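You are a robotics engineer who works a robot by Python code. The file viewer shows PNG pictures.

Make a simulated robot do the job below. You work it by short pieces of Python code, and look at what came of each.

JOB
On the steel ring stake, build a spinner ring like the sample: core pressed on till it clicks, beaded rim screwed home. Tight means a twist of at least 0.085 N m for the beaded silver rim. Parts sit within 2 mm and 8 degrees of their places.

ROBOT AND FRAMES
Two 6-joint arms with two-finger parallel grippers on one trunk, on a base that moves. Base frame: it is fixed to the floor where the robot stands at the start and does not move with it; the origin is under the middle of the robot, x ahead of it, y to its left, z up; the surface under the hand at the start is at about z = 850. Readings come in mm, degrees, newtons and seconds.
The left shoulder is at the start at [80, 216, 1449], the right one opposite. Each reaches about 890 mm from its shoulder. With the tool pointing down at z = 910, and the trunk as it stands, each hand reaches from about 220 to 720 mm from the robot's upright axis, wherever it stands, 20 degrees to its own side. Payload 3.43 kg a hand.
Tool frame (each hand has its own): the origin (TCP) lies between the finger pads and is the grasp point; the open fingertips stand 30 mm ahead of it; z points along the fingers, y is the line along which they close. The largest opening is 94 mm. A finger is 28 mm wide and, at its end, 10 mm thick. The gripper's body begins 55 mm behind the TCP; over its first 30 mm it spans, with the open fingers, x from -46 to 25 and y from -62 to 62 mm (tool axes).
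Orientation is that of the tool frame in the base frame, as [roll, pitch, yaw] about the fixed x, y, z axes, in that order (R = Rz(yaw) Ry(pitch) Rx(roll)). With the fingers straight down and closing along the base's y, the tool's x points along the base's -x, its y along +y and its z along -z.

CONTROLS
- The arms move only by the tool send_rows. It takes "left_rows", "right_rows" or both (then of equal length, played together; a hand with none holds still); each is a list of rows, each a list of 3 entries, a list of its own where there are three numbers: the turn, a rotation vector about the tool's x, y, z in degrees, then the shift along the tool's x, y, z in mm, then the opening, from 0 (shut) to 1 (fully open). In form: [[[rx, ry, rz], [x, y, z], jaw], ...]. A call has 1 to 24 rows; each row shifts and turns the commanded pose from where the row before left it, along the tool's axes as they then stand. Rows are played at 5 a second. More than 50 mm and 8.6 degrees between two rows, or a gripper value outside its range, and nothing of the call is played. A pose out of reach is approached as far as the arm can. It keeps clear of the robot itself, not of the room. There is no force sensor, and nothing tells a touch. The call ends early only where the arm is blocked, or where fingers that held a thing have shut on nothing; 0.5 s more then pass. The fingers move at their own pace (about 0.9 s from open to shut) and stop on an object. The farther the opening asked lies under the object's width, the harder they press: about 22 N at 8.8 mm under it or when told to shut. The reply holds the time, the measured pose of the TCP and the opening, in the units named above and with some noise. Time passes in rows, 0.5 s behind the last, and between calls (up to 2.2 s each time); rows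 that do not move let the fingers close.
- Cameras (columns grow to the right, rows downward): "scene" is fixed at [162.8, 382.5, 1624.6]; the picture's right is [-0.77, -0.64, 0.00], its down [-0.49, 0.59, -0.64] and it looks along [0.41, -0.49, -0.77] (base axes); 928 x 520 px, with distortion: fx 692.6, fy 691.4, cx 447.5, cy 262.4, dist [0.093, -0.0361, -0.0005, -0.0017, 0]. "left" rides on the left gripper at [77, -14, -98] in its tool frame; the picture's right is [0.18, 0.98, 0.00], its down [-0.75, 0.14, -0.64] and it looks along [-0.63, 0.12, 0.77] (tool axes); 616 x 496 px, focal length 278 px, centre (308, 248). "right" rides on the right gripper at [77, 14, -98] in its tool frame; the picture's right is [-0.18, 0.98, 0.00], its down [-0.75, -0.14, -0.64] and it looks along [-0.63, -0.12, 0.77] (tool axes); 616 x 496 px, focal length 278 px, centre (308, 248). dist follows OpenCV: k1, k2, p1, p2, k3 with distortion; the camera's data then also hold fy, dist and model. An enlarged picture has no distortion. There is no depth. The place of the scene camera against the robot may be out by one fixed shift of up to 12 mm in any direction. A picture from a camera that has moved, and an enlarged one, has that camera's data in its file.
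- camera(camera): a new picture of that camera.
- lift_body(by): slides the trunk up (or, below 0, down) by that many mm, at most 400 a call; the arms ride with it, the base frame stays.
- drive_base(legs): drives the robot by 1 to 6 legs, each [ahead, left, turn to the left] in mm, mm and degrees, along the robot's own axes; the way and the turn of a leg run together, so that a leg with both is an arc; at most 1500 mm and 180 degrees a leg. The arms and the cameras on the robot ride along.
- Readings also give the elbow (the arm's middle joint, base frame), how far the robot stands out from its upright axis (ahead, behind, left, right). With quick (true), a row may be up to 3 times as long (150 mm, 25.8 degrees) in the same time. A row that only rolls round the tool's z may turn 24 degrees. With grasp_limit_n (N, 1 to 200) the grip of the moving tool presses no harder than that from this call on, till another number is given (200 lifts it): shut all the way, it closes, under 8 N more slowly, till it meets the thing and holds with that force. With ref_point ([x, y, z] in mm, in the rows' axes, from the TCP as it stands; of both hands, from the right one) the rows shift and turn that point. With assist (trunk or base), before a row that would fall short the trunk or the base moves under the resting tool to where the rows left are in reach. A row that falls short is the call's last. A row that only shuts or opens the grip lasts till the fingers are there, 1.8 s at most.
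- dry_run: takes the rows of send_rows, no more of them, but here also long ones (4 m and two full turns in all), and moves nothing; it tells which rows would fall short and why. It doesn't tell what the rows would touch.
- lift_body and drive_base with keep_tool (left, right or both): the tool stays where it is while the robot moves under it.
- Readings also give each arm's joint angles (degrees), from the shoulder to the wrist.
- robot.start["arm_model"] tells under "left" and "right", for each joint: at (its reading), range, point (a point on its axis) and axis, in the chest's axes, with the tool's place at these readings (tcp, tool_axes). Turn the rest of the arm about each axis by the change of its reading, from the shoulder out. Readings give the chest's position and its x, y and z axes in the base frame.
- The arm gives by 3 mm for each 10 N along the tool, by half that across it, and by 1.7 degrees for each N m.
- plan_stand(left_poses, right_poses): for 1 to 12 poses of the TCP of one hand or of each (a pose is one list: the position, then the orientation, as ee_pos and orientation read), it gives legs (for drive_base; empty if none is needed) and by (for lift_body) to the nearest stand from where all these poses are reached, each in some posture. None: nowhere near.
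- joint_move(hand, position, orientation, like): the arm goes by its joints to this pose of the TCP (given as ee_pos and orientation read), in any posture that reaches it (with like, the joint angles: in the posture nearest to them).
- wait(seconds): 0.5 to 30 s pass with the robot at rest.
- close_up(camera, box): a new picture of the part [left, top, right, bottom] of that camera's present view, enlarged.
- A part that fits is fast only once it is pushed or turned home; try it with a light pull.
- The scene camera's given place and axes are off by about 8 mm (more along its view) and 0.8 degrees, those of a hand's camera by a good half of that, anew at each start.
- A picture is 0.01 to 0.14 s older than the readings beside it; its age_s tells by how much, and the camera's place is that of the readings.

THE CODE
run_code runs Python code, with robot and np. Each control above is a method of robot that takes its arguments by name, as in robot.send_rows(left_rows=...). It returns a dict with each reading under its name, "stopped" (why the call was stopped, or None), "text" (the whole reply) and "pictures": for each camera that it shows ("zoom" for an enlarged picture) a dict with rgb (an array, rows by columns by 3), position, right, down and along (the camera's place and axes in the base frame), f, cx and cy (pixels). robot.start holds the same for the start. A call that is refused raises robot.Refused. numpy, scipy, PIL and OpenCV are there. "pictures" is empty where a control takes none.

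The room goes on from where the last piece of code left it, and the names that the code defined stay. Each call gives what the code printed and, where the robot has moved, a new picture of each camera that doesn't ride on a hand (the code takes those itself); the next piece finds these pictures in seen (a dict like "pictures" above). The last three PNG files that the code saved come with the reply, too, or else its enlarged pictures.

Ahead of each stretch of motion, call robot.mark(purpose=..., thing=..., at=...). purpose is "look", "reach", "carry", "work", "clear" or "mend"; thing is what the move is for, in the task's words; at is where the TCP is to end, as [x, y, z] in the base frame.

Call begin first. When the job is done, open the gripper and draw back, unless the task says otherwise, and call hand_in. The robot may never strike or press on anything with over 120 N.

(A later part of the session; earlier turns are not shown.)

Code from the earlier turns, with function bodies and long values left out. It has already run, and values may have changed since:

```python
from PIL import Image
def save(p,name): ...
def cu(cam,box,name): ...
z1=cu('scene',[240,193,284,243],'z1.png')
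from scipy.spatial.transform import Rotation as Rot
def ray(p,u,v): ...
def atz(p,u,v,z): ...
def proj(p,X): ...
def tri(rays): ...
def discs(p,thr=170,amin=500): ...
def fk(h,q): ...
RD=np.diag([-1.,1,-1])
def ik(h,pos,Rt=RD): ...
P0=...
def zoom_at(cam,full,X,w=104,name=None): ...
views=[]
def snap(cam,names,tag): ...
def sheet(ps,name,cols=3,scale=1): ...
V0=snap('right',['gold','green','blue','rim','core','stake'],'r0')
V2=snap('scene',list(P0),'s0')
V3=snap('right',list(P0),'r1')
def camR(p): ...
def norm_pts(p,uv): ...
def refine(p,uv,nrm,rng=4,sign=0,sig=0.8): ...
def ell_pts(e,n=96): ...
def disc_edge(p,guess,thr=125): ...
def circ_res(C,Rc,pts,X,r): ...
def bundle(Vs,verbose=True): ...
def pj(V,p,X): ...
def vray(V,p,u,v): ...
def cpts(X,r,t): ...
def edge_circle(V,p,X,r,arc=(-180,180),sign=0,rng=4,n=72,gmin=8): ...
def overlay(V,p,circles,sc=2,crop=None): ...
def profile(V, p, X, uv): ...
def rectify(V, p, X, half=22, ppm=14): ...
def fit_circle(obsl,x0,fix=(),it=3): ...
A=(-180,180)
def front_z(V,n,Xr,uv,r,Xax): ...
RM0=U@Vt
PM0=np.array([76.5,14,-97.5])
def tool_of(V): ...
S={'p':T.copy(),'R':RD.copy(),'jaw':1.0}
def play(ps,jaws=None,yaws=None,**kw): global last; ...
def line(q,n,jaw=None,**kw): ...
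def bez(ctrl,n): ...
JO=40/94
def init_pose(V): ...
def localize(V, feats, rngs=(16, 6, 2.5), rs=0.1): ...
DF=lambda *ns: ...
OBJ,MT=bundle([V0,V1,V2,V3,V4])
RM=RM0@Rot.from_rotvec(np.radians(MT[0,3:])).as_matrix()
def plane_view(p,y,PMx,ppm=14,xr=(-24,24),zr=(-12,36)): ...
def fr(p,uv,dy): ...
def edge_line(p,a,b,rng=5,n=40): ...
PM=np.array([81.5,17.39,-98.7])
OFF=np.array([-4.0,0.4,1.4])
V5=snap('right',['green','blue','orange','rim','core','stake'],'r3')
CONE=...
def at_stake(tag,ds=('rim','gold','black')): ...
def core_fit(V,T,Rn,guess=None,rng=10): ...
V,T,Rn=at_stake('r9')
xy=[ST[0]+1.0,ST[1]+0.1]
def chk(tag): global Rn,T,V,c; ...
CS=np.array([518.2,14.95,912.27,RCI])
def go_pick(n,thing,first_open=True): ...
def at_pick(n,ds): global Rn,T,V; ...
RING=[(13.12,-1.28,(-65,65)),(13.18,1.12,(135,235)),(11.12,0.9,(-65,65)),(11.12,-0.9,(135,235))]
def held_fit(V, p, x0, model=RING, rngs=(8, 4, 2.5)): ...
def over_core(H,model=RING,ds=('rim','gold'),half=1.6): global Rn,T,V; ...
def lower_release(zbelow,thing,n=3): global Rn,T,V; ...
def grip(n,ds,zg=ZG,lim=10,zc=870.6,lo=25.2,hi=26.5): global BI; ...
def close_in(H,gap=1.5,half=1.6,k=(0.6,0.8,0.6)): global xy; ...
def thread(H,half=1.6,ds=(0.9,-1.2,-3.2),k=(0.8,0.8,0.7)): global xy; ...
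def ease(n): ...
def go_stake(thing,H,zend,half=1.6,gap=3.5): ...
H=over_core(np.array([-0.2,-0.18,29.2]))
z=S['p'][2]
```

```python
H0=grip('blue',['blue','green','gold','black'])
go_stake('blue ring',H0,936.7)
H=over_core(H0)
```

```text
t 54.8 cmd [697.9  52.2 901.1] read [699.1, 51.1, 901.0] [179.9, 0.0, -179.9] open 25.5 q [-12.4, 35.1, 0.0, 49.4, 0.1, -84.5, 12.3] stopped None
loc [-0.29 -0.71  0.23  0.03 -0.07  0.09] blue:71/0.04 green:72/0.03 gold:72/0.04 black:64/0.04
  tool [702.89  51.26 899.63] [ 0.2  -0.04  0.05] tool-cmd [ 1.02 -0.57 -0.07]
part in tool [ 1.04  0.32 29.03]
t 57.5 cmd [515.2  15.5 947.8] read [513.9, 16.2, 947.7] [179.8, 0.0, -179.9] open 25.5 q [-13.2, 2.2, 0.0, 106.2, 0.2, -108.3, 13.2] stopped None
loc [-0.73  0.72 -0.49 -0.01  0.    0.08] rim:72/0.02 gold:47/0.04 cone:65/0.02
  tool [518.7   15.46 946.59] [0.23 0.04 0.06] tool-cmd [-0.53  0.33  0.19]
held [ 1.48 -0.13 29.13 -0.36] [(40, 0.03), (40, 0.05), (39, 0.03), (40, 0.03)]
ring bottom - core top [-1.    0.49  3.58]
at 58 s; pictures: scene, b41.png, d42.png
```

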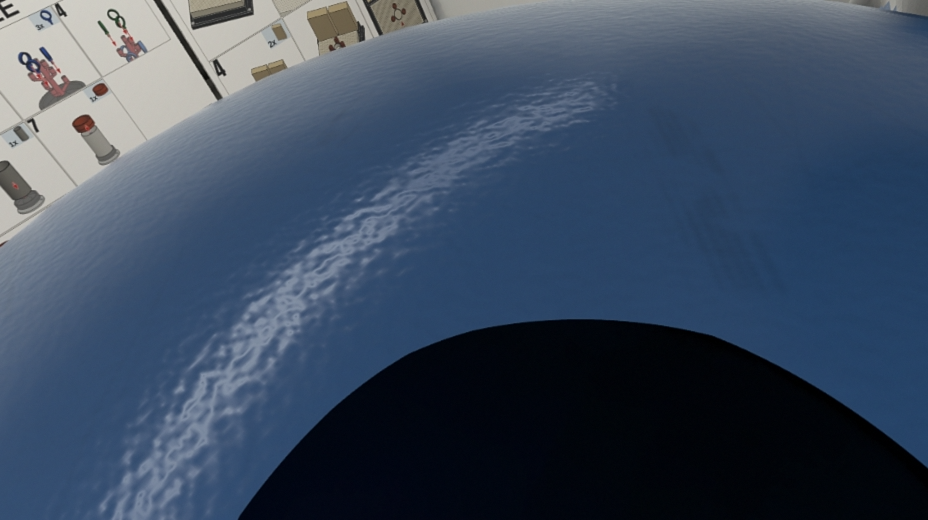

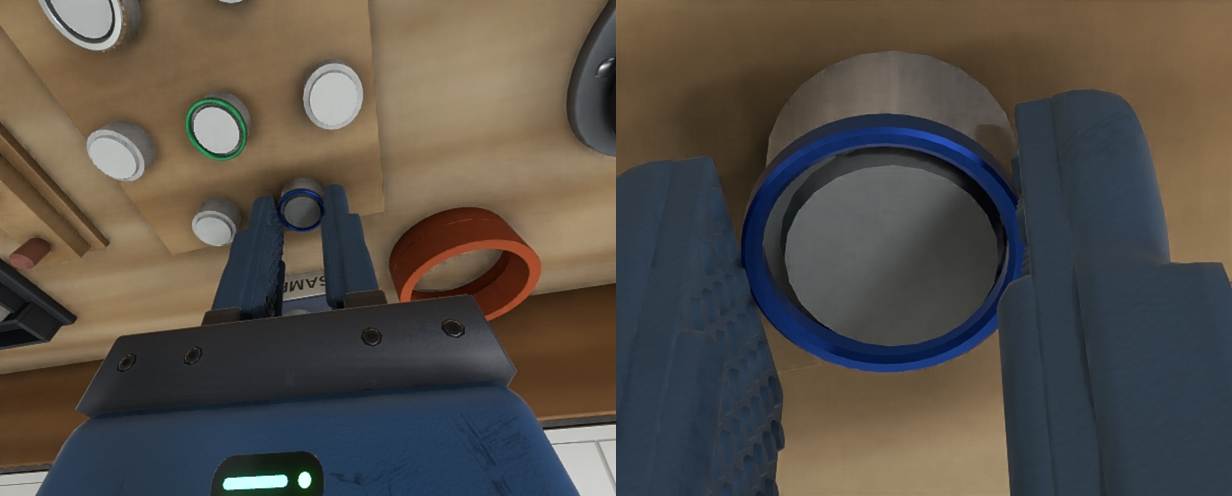

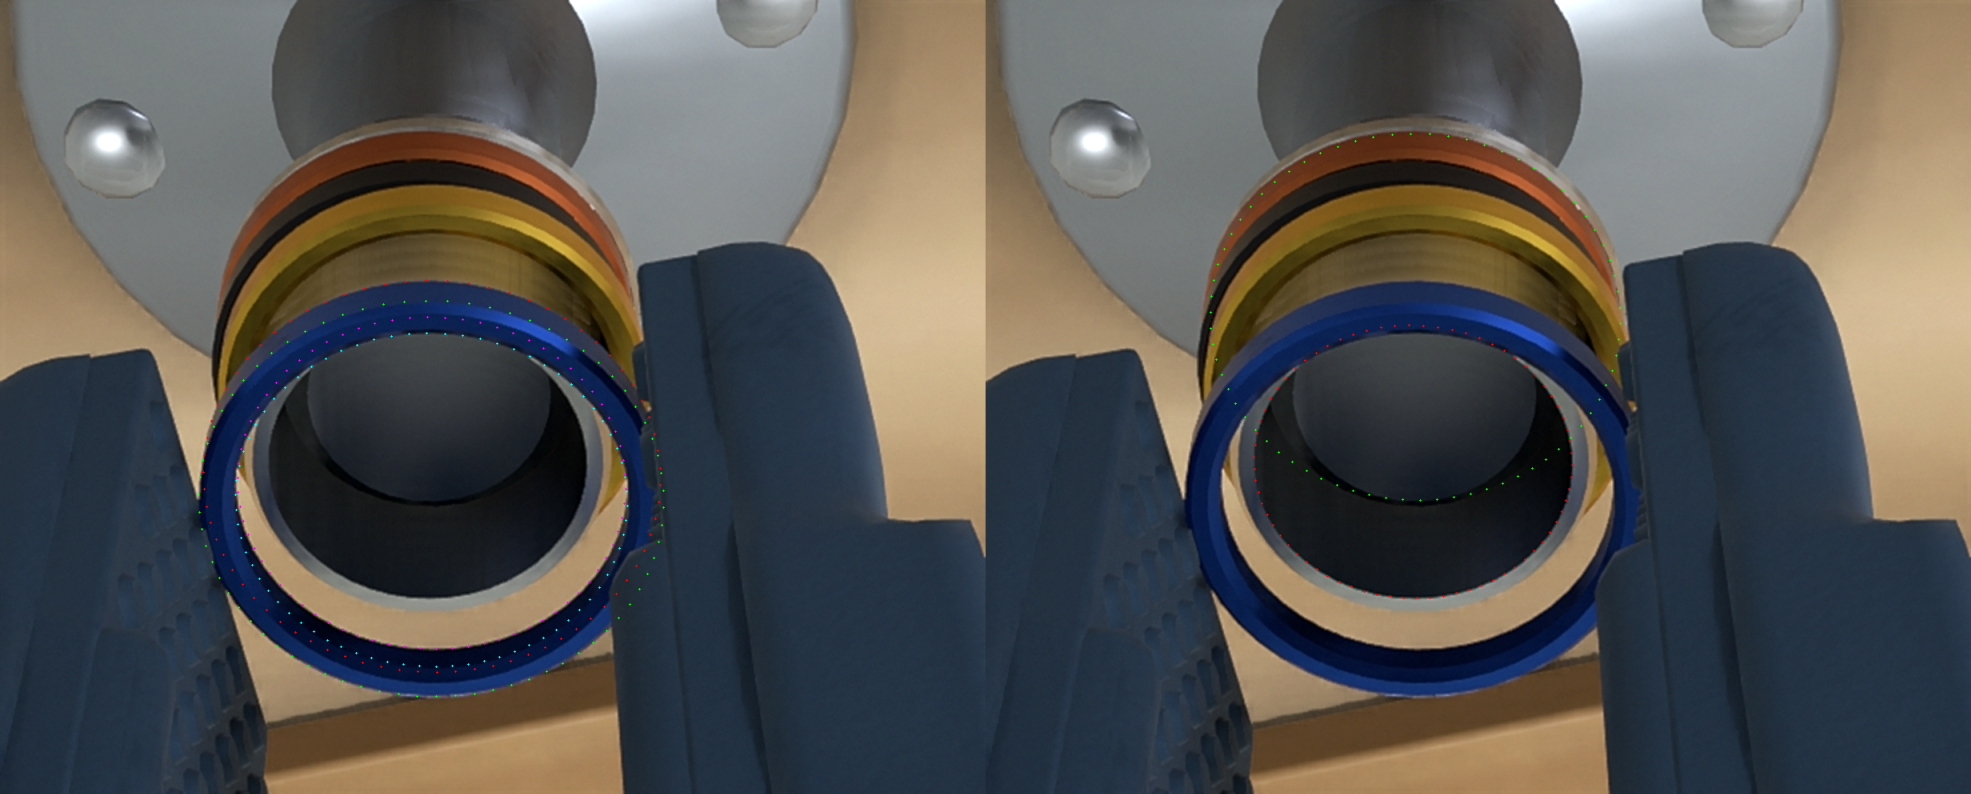

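```python
thread(H,ds=(2.2,0.6,-1.3,-3.2),k=(0.45,0.1,0.4)); H2=over_core(H,RING[:3])
```

```text
t 58.9 cmd [515.7  15.5 941.2] read [516.6, 15.3, 941.5] [179.8, 0.1, -179.9] open 25.5 q [-13.0, 2.2, 0.0, 104.9, 0.2, -107.1, 13.0] stopped None
loc [-0.79 -0.39 -0.32  0.06 -0.01  0.  ] rim:72/0.03 gold:42/0.05 cone:58/0.02
  tool [520.05  14.84 939.76] [0.23 0.03 0.06] tool-cmd [ 0.37 -0.24 -0.04]
held [ 1.58 -0.13 28.99  2.12] [(36, 0.02), (40, 0.02), (34, 0.03)]
ring bottom - core top [ 0.26 -0.12 -3.1 ]
at 59 s; pictures: scene, d43.png
```

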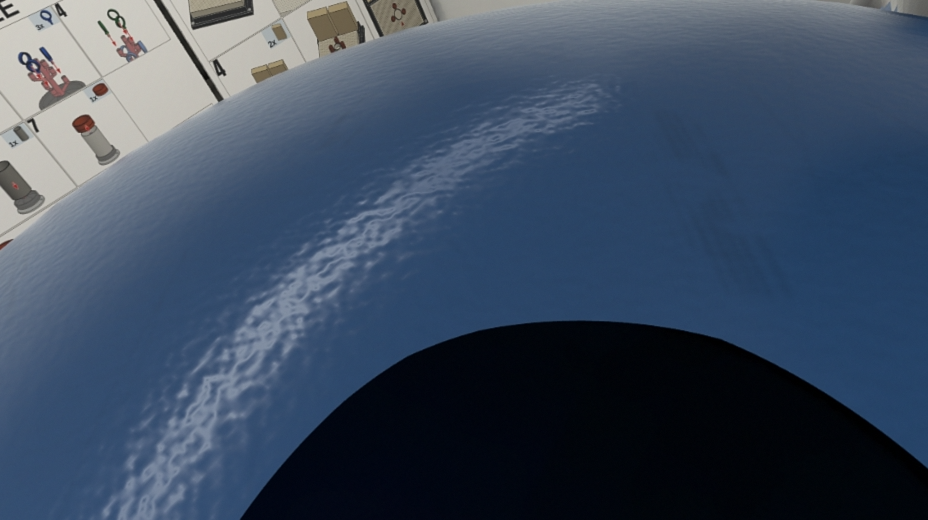

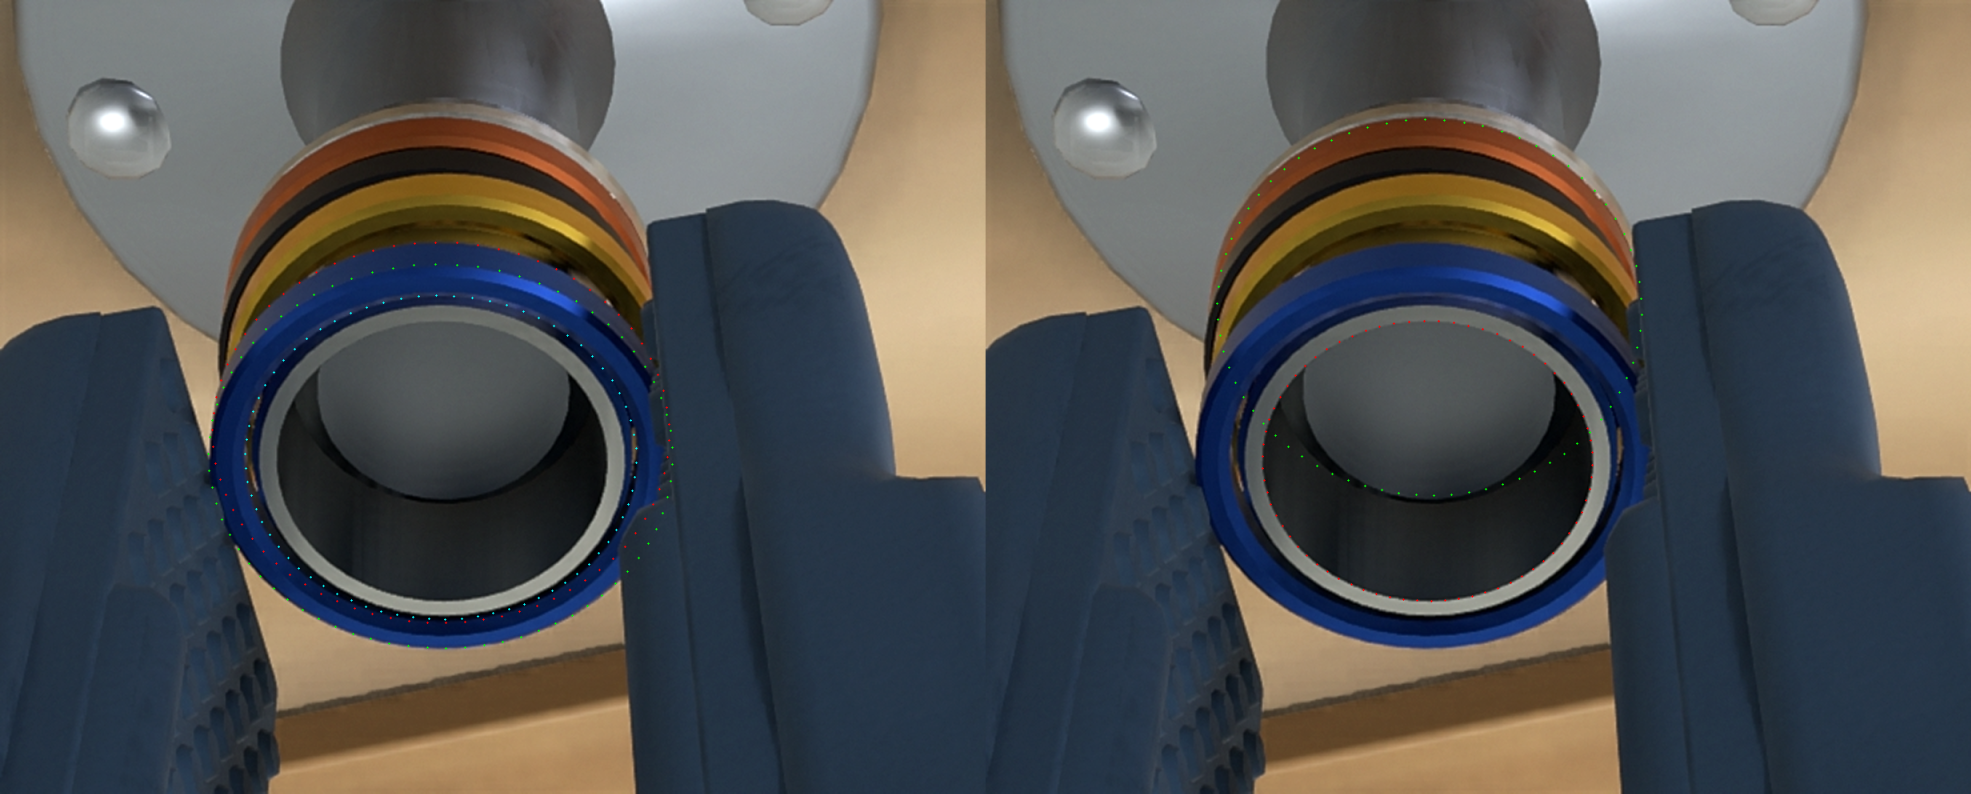

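```python
T=S['p']+0.6*(T-S['p'])
lower_release(905.1,'blue ring',2)
# the sample
o_,d_=vray(V2,z1,448,131); rr=13.16*z1['f']/101.5
Xs=o_+d_*rr/ (d_@V2['R'][:,2]); print(Xs)
cs,e,n=fit_circle([(V2,z1,A,-1,8)],list(Xs)+[13.16],fix=(3,),it=5);print('sample rim top',cs,e,n)
for r_,sg in ((9.355,1),(10.36,-1),(11.35,1)):
    print(r_,fit_circle([(V2,z1,(-110,110),sg,4)],list(cs[:3])+[r_],fix=(0,1,3)))
im=overlay(V2,z1,[cs,list(cs[:3])+[10.36],[cs[0],cs[1],cs[2]-16.86,13.06],[cs[0],cs[1],cs[2]-18.8,13.35]],3)
Image.fromarray(im[120:1000,900:1900]).save('smp.png')
```

```text
t 60.0 cmd [515.7  15.5 938.4] read [517.0, 15.1, 938.1] [179.8, 0.0, -179.9] open 40.7 q [-13.0, 2.2, 0.0, 104.5, 0.2, -106.6, 13.0] stopped None
loc [ 0.27  0.6   0.85  0.03  0.03 -0.05] rim:72/0.02 gold:1/0.32 cone:54/0.02
  tool [520.41  14.97 937.05] [0.18 0.03 0.07] tool-cmd [ 0.73 -0.12  0.1 ]
core [518.19  14.98 912.24   9.35] 0.012 72
ring bottom edge [518.2   15.32 905.76  13.12] 0.014 72
[772.02133302  42.51116199 942.62764717]
sample rim top [776.75903649  40.28534108 936.67257514  13.16      ] 0.05 54
9.355 (array([776.75903649,  40.28534108, 937.17062555,   9.355     ]), 0.092, 69)
10.36 (array([776.75903649,  40.28534108, 936.34166898,  10.36      ]), 0.102, 25)
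11.35 (array([776.75903649,  40.28534108, 937.50112288,  11.35      ]), 0.076, 36)
at 60 s; pictures: scene, e44.png, smp.png
```

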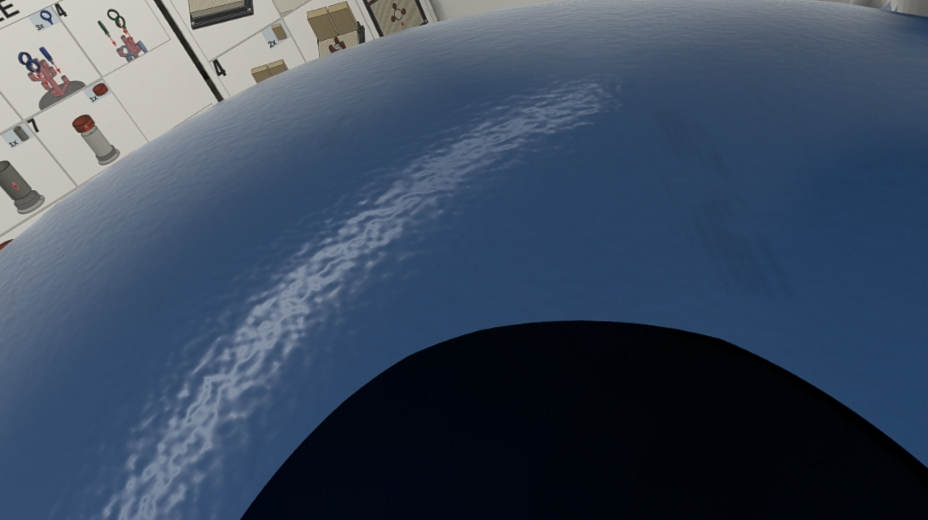

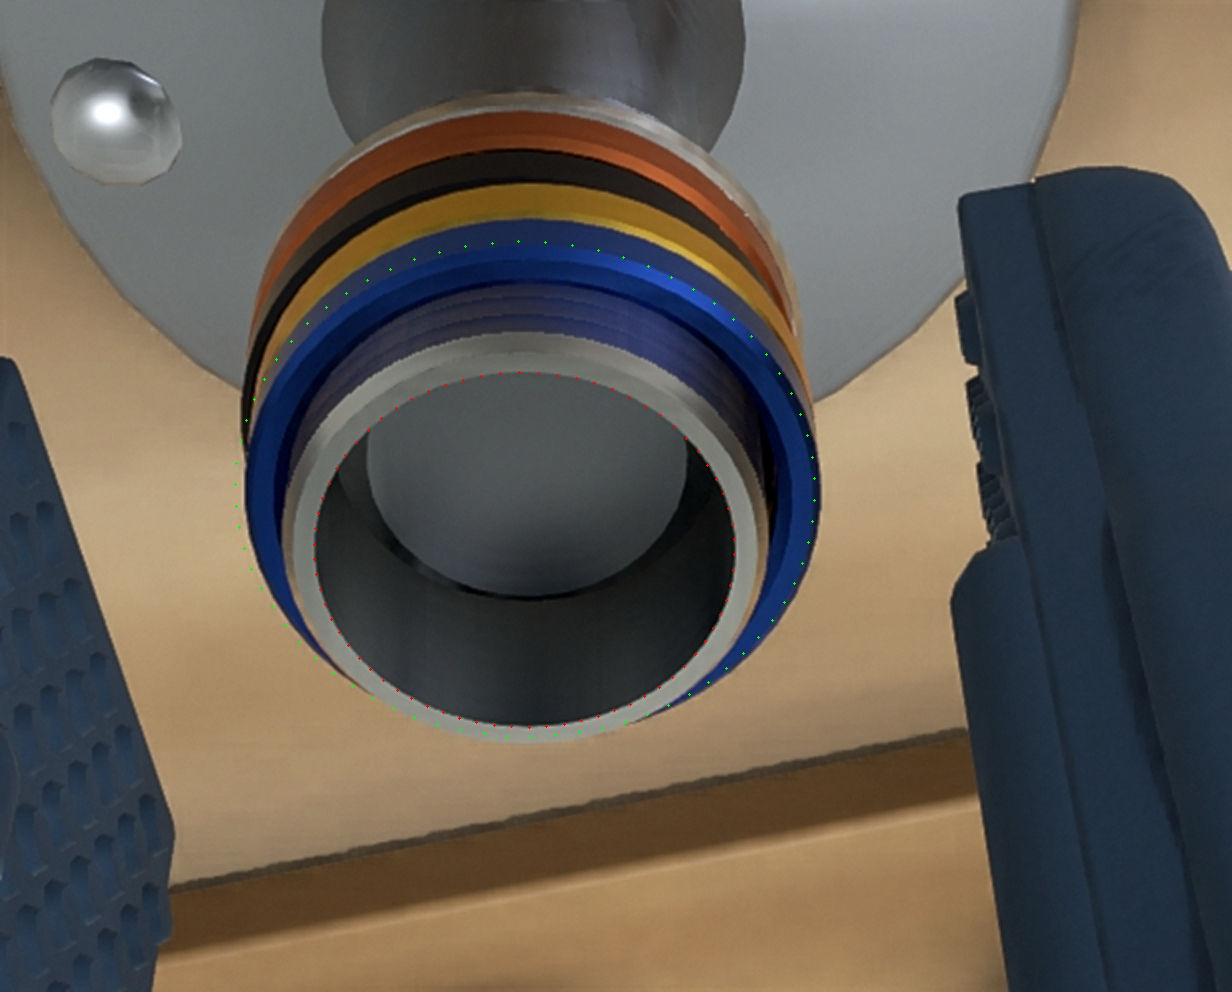

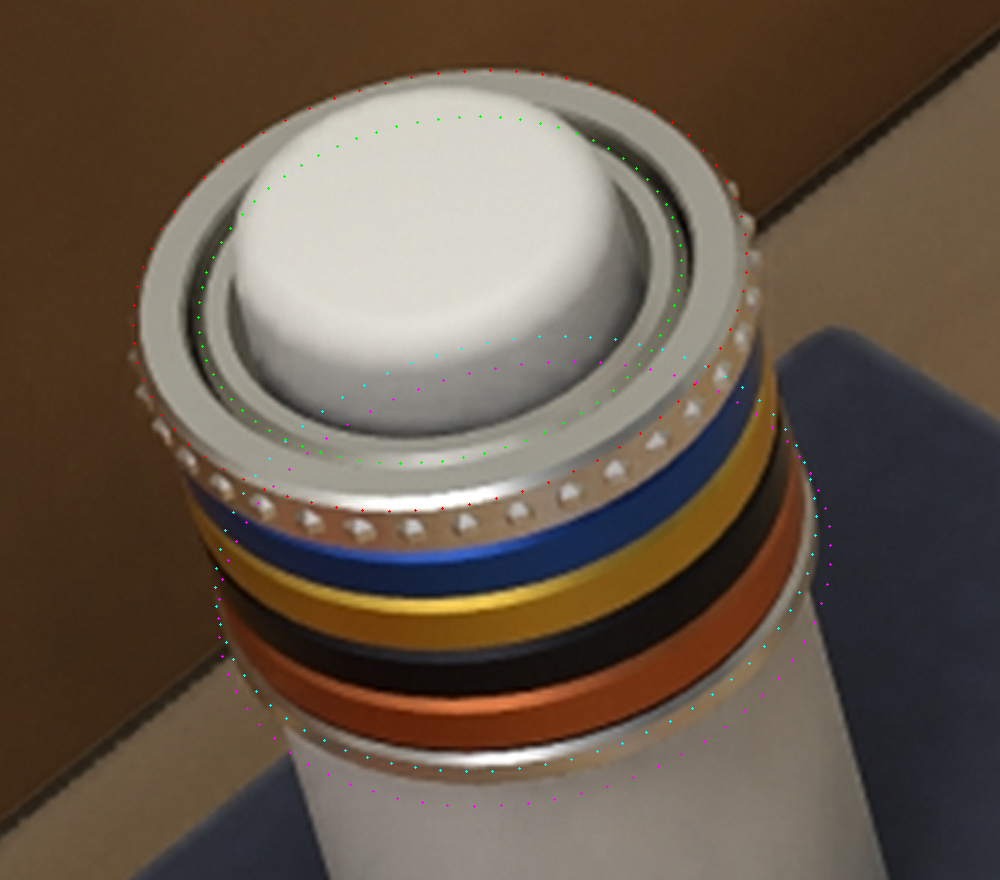

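```python
def mkrows(ps,jaws,yaws):
    rows=[];p=S['p'].copy();R=S['R'].copy()
    for q,j,rz in zip(ps,jaws,yaws):
        d=R.T@(np.asarray(q,float)-p); rows.append([[0.,0.,float(rz)],[float(x) for x in d],float(j)]);p=np.asarray(q,float);R=R@Rot.from_rotvec([0,0,np.radians(rz)]).as_matrix()
    return rows
ZR=900.6
p=S['p'];g=np.r_[OBJ['rim'][:2],ZR+6.5]
psr=list(bez([p,np.r_[p[:2],962.],np.r_[p[:2],968.],np.r_[g[:2],965.],np.r_[g[:2],935.],g],11))+[g]
yr=[-4,-8.5,-8.5,-8.5,-8.5,-8.5,-8.5,-8.5,-8.5,-8.5,-4.5,0]
print(np.round(psr,1),sum(yr))
print(robot.dry_run(right_rows=mkrows(psr,[JO]*12,yr)))
print(robot.dry_run(right_rows=[[[0,0,-170],[0,0,0],JO],[[0,0,160],[0,0,0],JO],[[0,0,160],[0,0,0],JO]])['text'])
print(robot.dry_run(right_rows=[[[0,0,-90],[-300,0,0],JO]])['text'])
print(robot.dry_run(right_rows=[[[0,0,90],[-300,0,0],JO]])['text'])
```

```text
[[519.8  15.1 942.8]
 [525.5  13.6 955.7]
 [543.8   9.1 960.2]
 [564.5   3.9 957.5]
 [583.3  -0.8 950.1]
 [596.8  -4.2 938.5]
 [603.1  -5.7 925.7]
 [604.6  -6.1 915.7]
 [604.8  -6.1 909.9]
 [604.8  -6.1 907.5]
 [604.8  -6.1 907.1]
 [604.8  -6.1 907.1]] -85.0
{'stopped': None, 'text': 'every row is in reach', 'every row is in reach': '', 'pictures': {}}
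every row is in reach
right hand would fall short: row 1 (row 1: the arm is stretched; short by 51.0 mm and 15.0 degrees; the last pose is in reach with the trunk moved by -150.0 mm; with assist the robot looks for a place from which the rows are in reach)
right hand would fall short: row 1 (row 1: the arm is stretched; short by 51.0 mm and 15.0 degrees; the last pose is in reach with the trunk moved by -150.0 mm; with assist the robot looks for a place from which the rows are in reach)
at 60 s; pictures: scene
```

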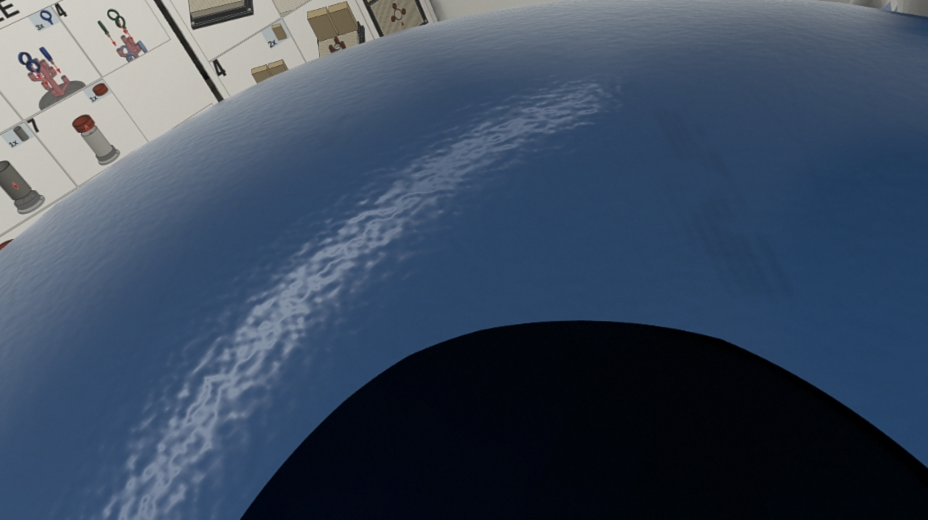

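```python
S['p']=S['p']+[0.3,0,0]
p=S['p'];g=np.r_[OBJ['rim'][:2],ZR+3.5]
psr=list(bez([p,np.r_[p[:2],964.],np.r_[p[:2],970.],np.r_[g[:2],965.],np.r_[g[:2],935.],g],11))+[g]
robot.mark(purpose='reach',thing='beaded silver rim',at=(np.r_[g[:2],ZR]+OFF).tolist())
play(psr,jaws=[JO]*12,yaws=yr)
at_pick('rim',['rim','green','black','gold','orange'])
rm=OBJ['rim']
print('top outer',fit_circle([(V0,V0['z']['rim'],A,-1,3),(V3,V3['z']['rim'],A,-1,3),(V5,V5['z']['rim'],(-120,30),-1,3),(V,V['z']['rim'],A,0,3)],[rm[0],rm[1],872.6,13.16]))
print('inner near',fit_circle([(V,V['z']['rim'],(-70,70),0,5),(V3,V3['z']['rim'],(-70,70),0,3)],[rm[0],rm[1],872.4,11.2],fix=(0,1)))
print('outer bottom',fit_circle([(V,V['z']['rim'],(-60,60),0,5),(V0,V0['z']['rim'],(-70,70),0,3)],[rm[0],rm[1],869.25,13.45],fix=(0,1)))
Vv,pv=rectify(V,V['z']['rim'],rm[:3],16,34); save(pv,'c2.png')
```

```text
t 62.6 cmd [600.8  -5.7 905.5] read [600.7, -6.0, 903.9] [179.9, -0.1, -94.8] open 40.7 q [-8.1, 14.4, 0.0, 82.9, 0.0, -97.4, -77.2] stopped None
loc [ 0.95 -0.82  0.01  0.02 -0.    0.02] rim:12/0.09 green:2/0.12 black:3/0.12 gold:4/0.18 orange:3/0.16
  tool [603.32  -3.81 903.52] [ 0.04  0.18 85.2 ] tool-cmd [-1.44  2.33 -0.58]
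part in tool [ 2.14 -1.71 32.92]
top outer (array([604.77130348,  -6.13915698, 872.58723848,  13.15876138]), 0.02, 175)
inner near (array([604.76497393,  -6.13738839, 872.39166963,  11.29734669]), 0.043, 95)
outer bottom (array([604.76497393,  -6.13738839, 869.18836105,  13.39134404]), 0.025, 64)
at 63 s; pictures: scene, b45.png, c2.png
```

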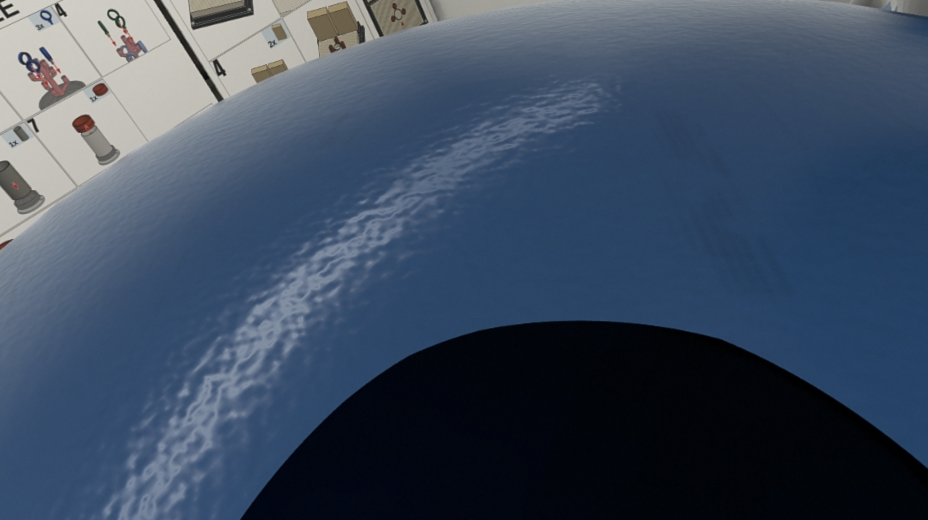

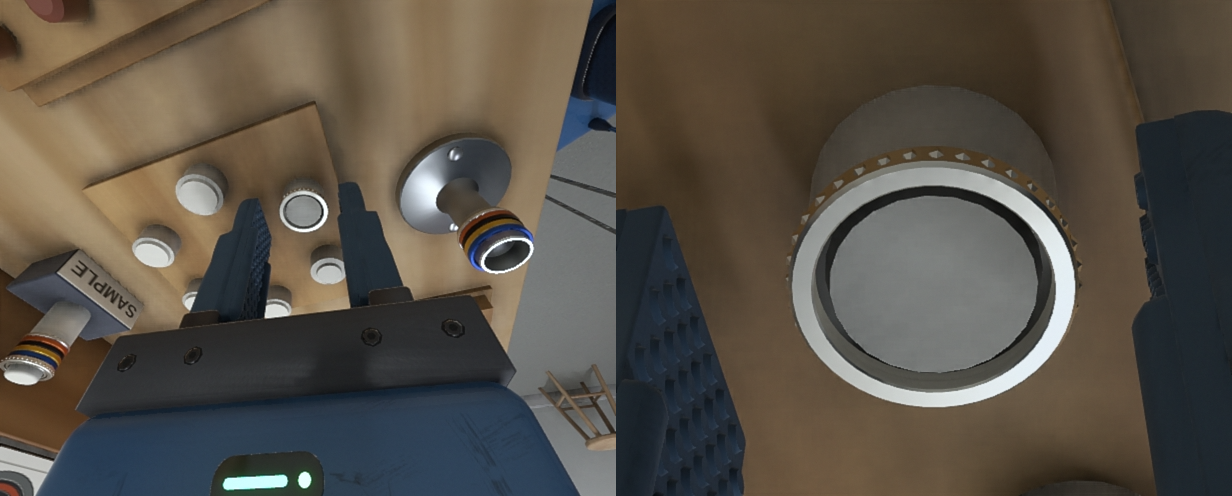

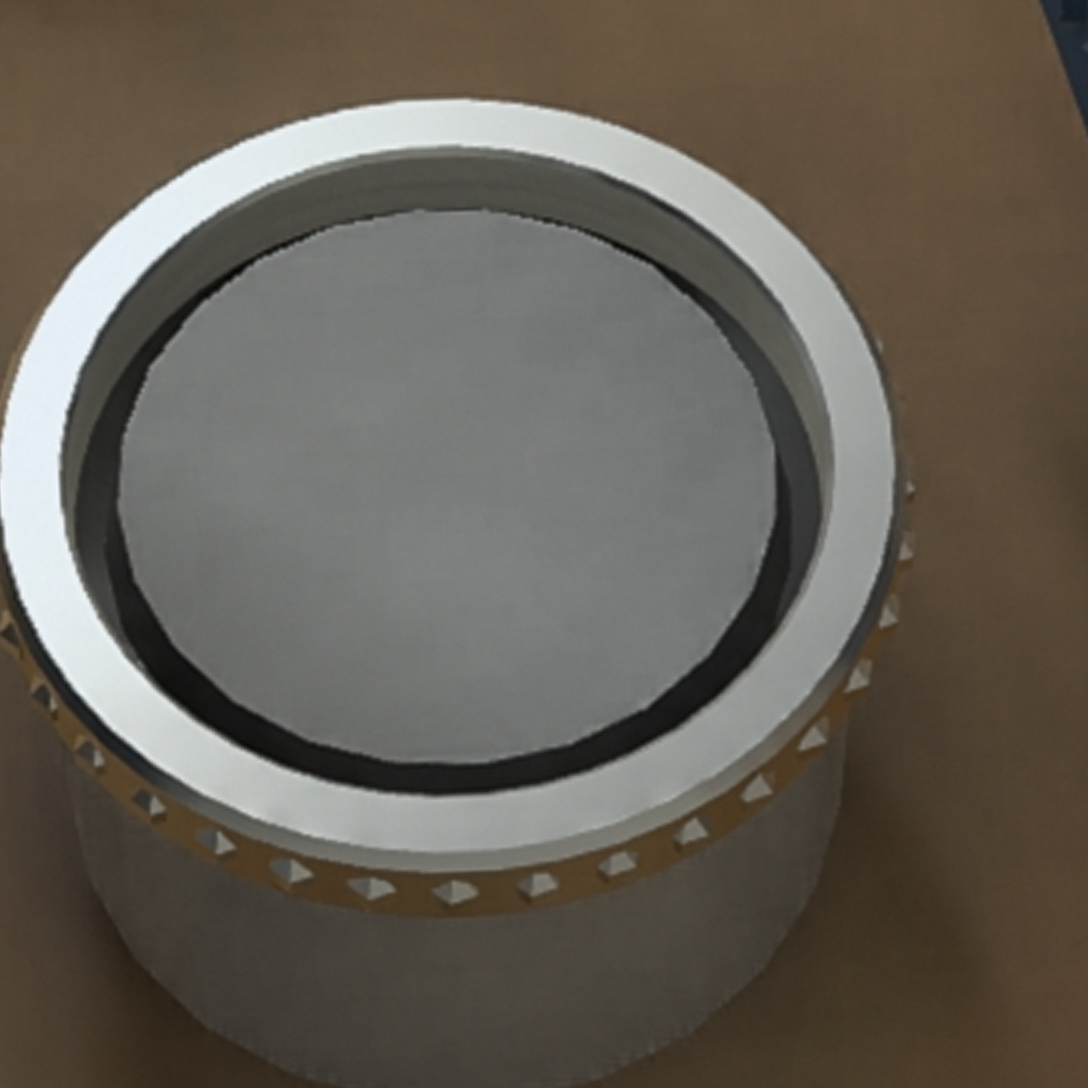

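```python
def init_pose(V):
    Rt_=camR(V['full'])@RM0.T; V['C']=V['full']['position']-Rt_@PM0-OFF+Rt_@PM; V['R']=Rt_@RM
def snap(cam,names,tag):
    full=robot.camera(camera=cam)['pictures'][cam]; V={'cam':cam,'full':full,'z':{},'tag':tag}; init_pose(V)
    f2=dict(full,position=V['C'],right=V['R'][:,0],down=V['R'][:,1],along=V['R'][:,2])
    for n in names:
        u,v=proj(f2,P0[n])
        if 0<u<616 and 0<v<496 and (P0[n]-V['C'])@V['R'][:,2]>0: V['z'][n]=zoom_at(cam,f2,P0[n],104)
    views.append(V); return V
CF=[('stake','coretop',CS,A,1)]
def at_pick(n,ds):
    global V,T,Rn
    V=snap('right',ds+['stake','cone'],n); T,Rn=localize(V,DF(*ds)+CF+[('cone','cone',CONE,(-110,110),0)]); print('part in tool',np.round(Rn.T@(np.r_[OBJ[n][:2],870.8]-T),2))
    sheet([V['z']['stake'],V['z'][n]],f'b{len(views)}.png',2)
at_pick('rim',['rim','black','orange'])
print('top outer',fit_circle([(V0,V0['z']['rim'],A,-1,3),(V3,V3['z']['rim'],A,-1,3),(V,V['z']['rim'],A,-1,3)],[rm[0],rm[1],872.6,13.16]))
print('inner top',fit_circle([(V,V['z']['rim'],A,1,3),(V3,V3['z']['rim'],A,1,3)],[rm[0],rm[1],872.6,11.35]))
print('outer bottom',fit_circle([(V,V['z']['rim'],(-60,60),0,4),(V0,V0['z']['rim'],(-70,70),0,3)],[rm[0],rm[1],869.25,13.45],fix=(0,1)))
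smp2=cu('right',[0,300,104,396],'smp2.png')
```

```text
loc [ 0.32  0.27 -0.48  0.08  0.08  0.01] rim:72/0.03 black:42/0.04 orange:60/0.04 coretop:72/0.02 cone:67/0.03
  tool [605.41  -6.81 903.32] [ 0.15  0.2  85.19] tool-cmd [ 0.64 -0.67 -0.78]
part in tool [-0.64  0.57 32.52]
top outer (array([604.7511705 ,  -6.14484076, 872.61753297,  13.15722314]), 0.016, 212)
inner top (array([604.71435122,  -6.17471877, 872.71198599,  11.31294217]), 0.026, 133)
outer bottom (array([604.76497393,  -6.13738839, 869.33597038,  13.49107144]), 0.022, 91)
at 63 s; pictures: b46.png, smp2.png
```

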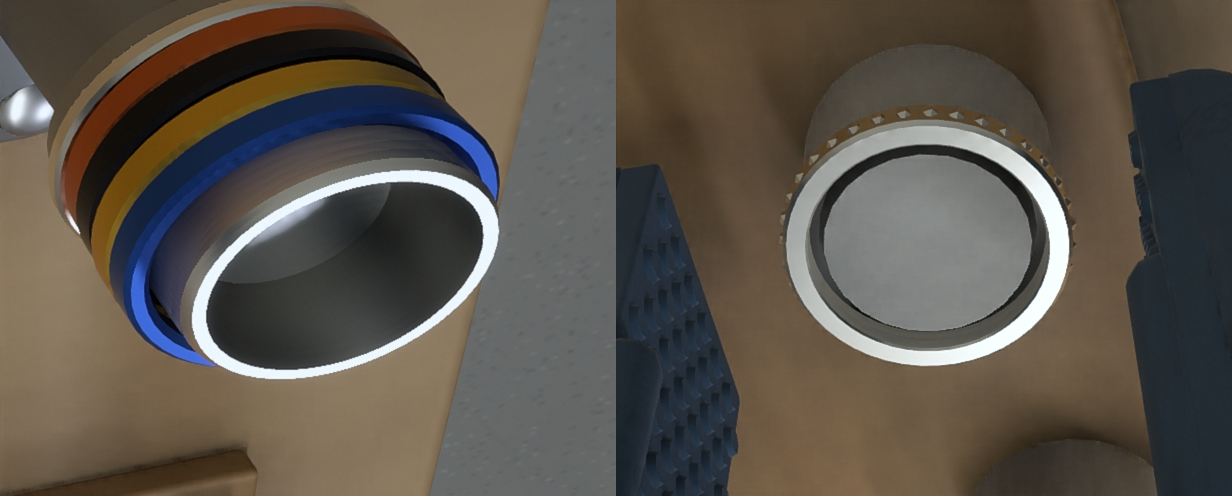

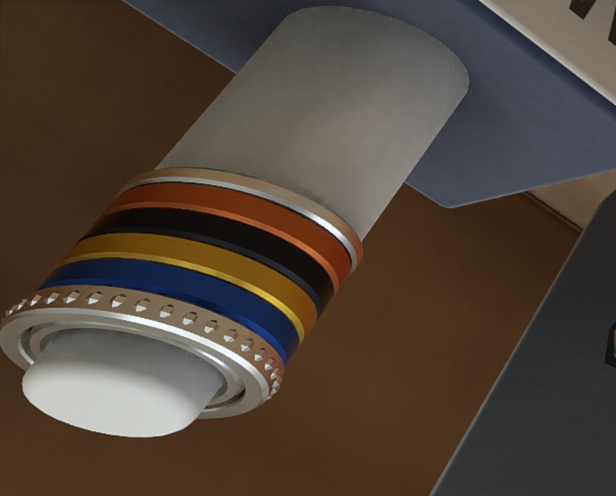

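```python
RIM=[(13.16,1.82,(-70,70)),(13.16,1.82,(125,235)),(11.3,1.62,(-65,65)),(13.49,-1.47,(-55,55)),(11.15,-1.6,(135,235))]
AX=np.array([-0.6,-0.17,0])
tgt=np.r_[OBJ['rim'][:2],ZR]-S['R']@AX
BI=0.85*(T-S['p']); S['p']=S['p']+BI
play([tgt,tgt],jaws=[JO,0],grasp_limit_n=8)
at_pick('rim',['rim','black','orange'])
h=Rn.T@(np.r_[OBJ['rim'][:2],870.8]-T);h[1]=-0.17
H0,im=held_fit(V,V['z']['rim'],h,RIM[:4]); sheet([im],'c3.png',1)
```

```text
t 64.6 cmd [600.5  -6.3 902. ] read [601.6, -5.6, 902.5] [179.8, -0.1, -94.8] open 26.6 q [-8.0, 14.5, 0.0, 82.3, 0.0, -97.0, -77.1] stopped None
loc [-0.66 -0.25 -0.47 -0.06  0.03 -0.02] rim:60/0.04 black:44/0.04 orange:63/0.04 coretop:72/0.02 cone:67/0.03
  tool [605.88  -7.14 901.2 ] [ 0.21  0.25 85.12] tool-cmd [ 1.34 -0.42  0.6 ]
part in tool [-0.93  1.04 30.41]
held [-1.02 -0.11 30.16  0.09] [(38, 0.02), (40, 0.02), (40, 0.04), (35, 0.02)]
at 65 s; pictures: scene, b47.png, c3.png
```

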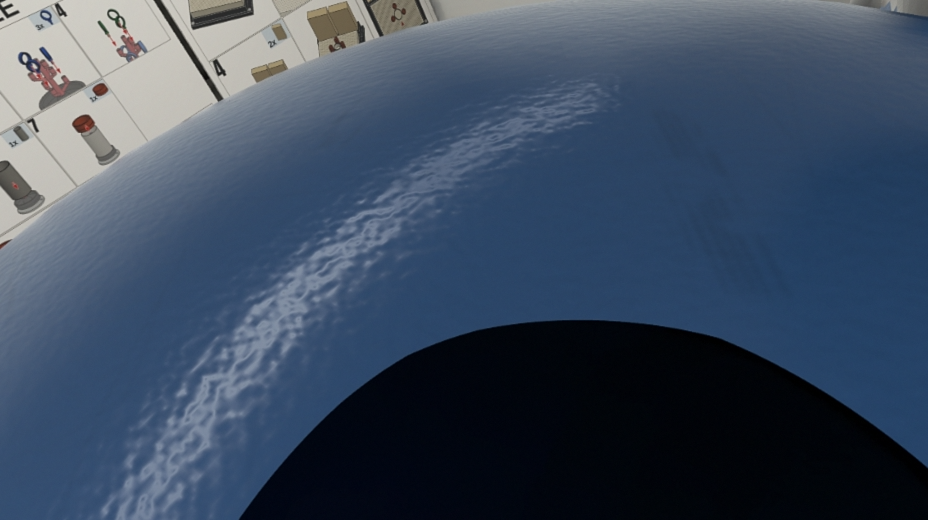

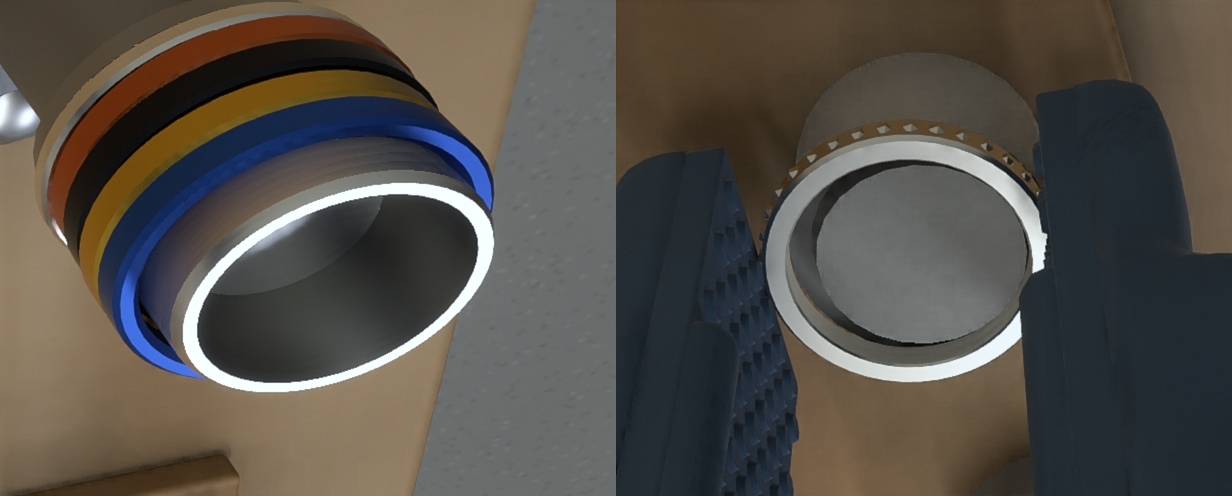

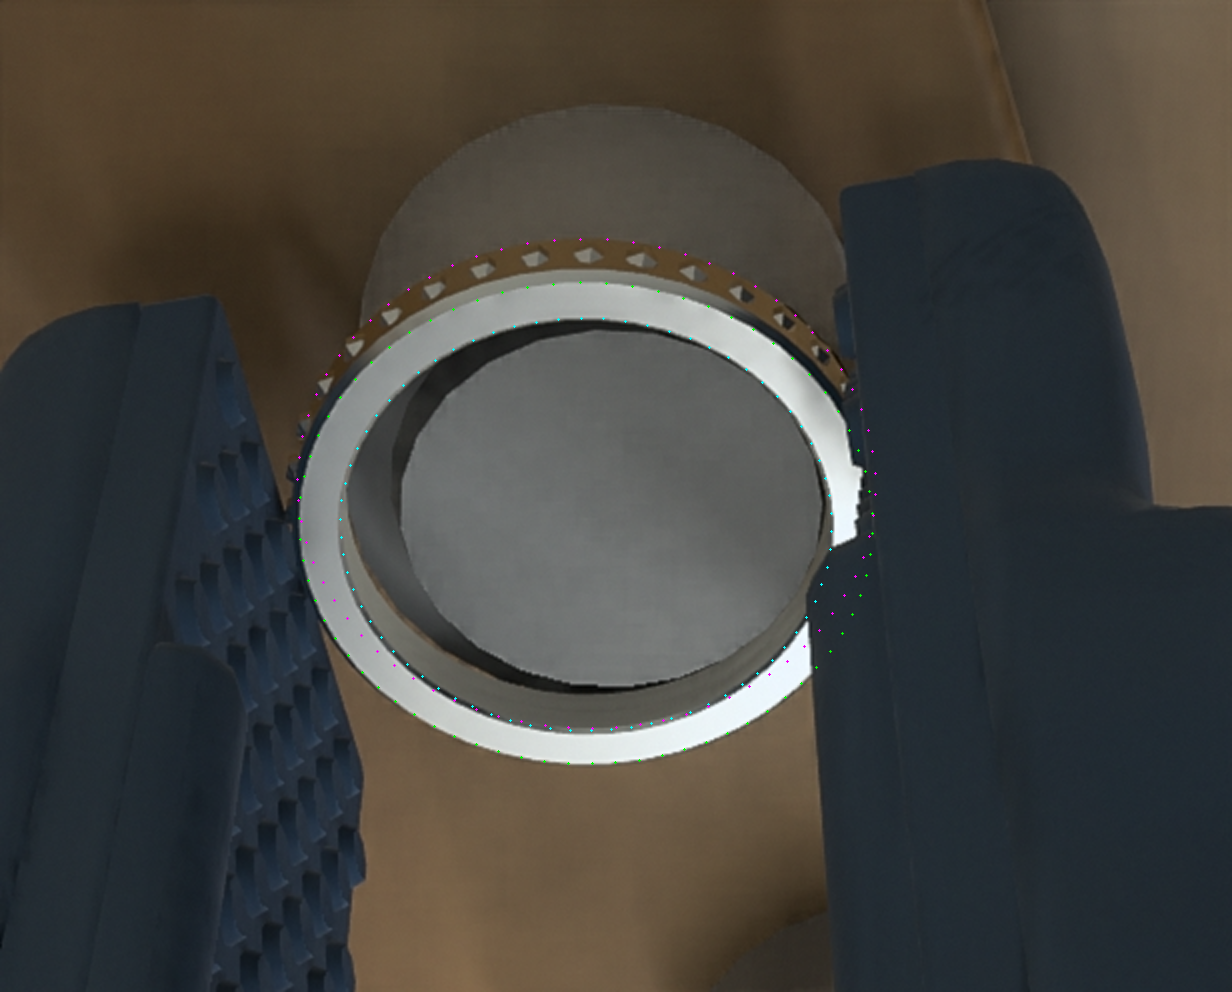

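```python
PM=PM-AX; H0[:3]-=AX; S['p']=S['p']-BI+RD@AX; OFF=OFF-RD@AX
yr=[0,-8.5,-8.5,-8.5,-8.5,-8.5,-8.5,-8.5,-8.5,-8.5,-8.5,0]
Re=S['R']@Rot.from_rotvec([0,0,np.radians(sum(yr))]).as_matrix()
g=CS[:3]+[0,0,3.5+1.8]-Re@H0[:3]; p=S['p']
robot.mark(purpose='carry',thing='beaded silver rim',at=(g-[0,0,4.5]+OFF).tolist())
ps=list(bez([p,p+[0,0,40],np.r_[p[:2],975.],np.r_[g[:2],975.],g],11))+[g]
play(ps,yaws=yr)
P0['rimp']=np.array([CS[0],CS[1],912.])
def look_rim(H,model=RIM,show=True):
    global V,T,Rn
    V=snap('right',['stake','cone','rim','gold','black','green'],'rim')
    fe=[('cone','cone',CONE,(-105,105),0),('stake','coretop',CS,(110,250),1)]
    for n in ('rim','gold','black','green'):
        if n in V['z']:
            pz=V['z'][n];u,v=np.round(pj(V,pz,OBJ[n][:3])).astype(int)
            if 0<=v<496 and 0<=u<616 and pz['rgb'][v,u].min()>100: fe+=DF(n)
    T,Rn=localize(V,fe,rs=0.07)
    h,im=held_fit(V,V['z']['stake'],H[:3],model); w=T+Rn@h[:3]
    print('rim top - core top',np.round(w+[0,0,1.82]-CS[:3],2),'twist lag',round(Rot.from_matrix(Rn.T@S['R']).as_rotvec(degrees=True)[2],2))
    if show: sheet([im,overlay(V,V['z']['stake'],[CS,CONE])],f'd{len(views)}.png',2,0.8); save(V['full'],f'f{len(views)}.png')
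    return h
H=look_rim(H0)
```

```text
t 67.2 cmd [514.   15.5 949.1] read [514.3, 16.1, 949.4] [179.8, 0.0, -10.2] open 26.6 q [-13.5, 2.3, 0.0, 106.2, -0.2, -108.6, -156.4] stopped None
loc [ 0.09 -0.57  2.39  0.03 -0.01  0.02] cone:4/0.13 coretop:37/0.08 rim:10/0.09
  tool [521.42  14.88 949.82] [ -0.11   0.33 169.89] tool-cmd [ 2.8  -0.06  2.09]
held [-0.41  0.06 29.91 -1.1 ] [(38, 0.04), (20, 0.13), (36, 0.05), (40, 0.1), (40, 0.02)]
rim top - core top [ 2.84 -0.18  9.46] twist lag -0.1
at 67 s; pictures: scene, d48.png, f48.png
```

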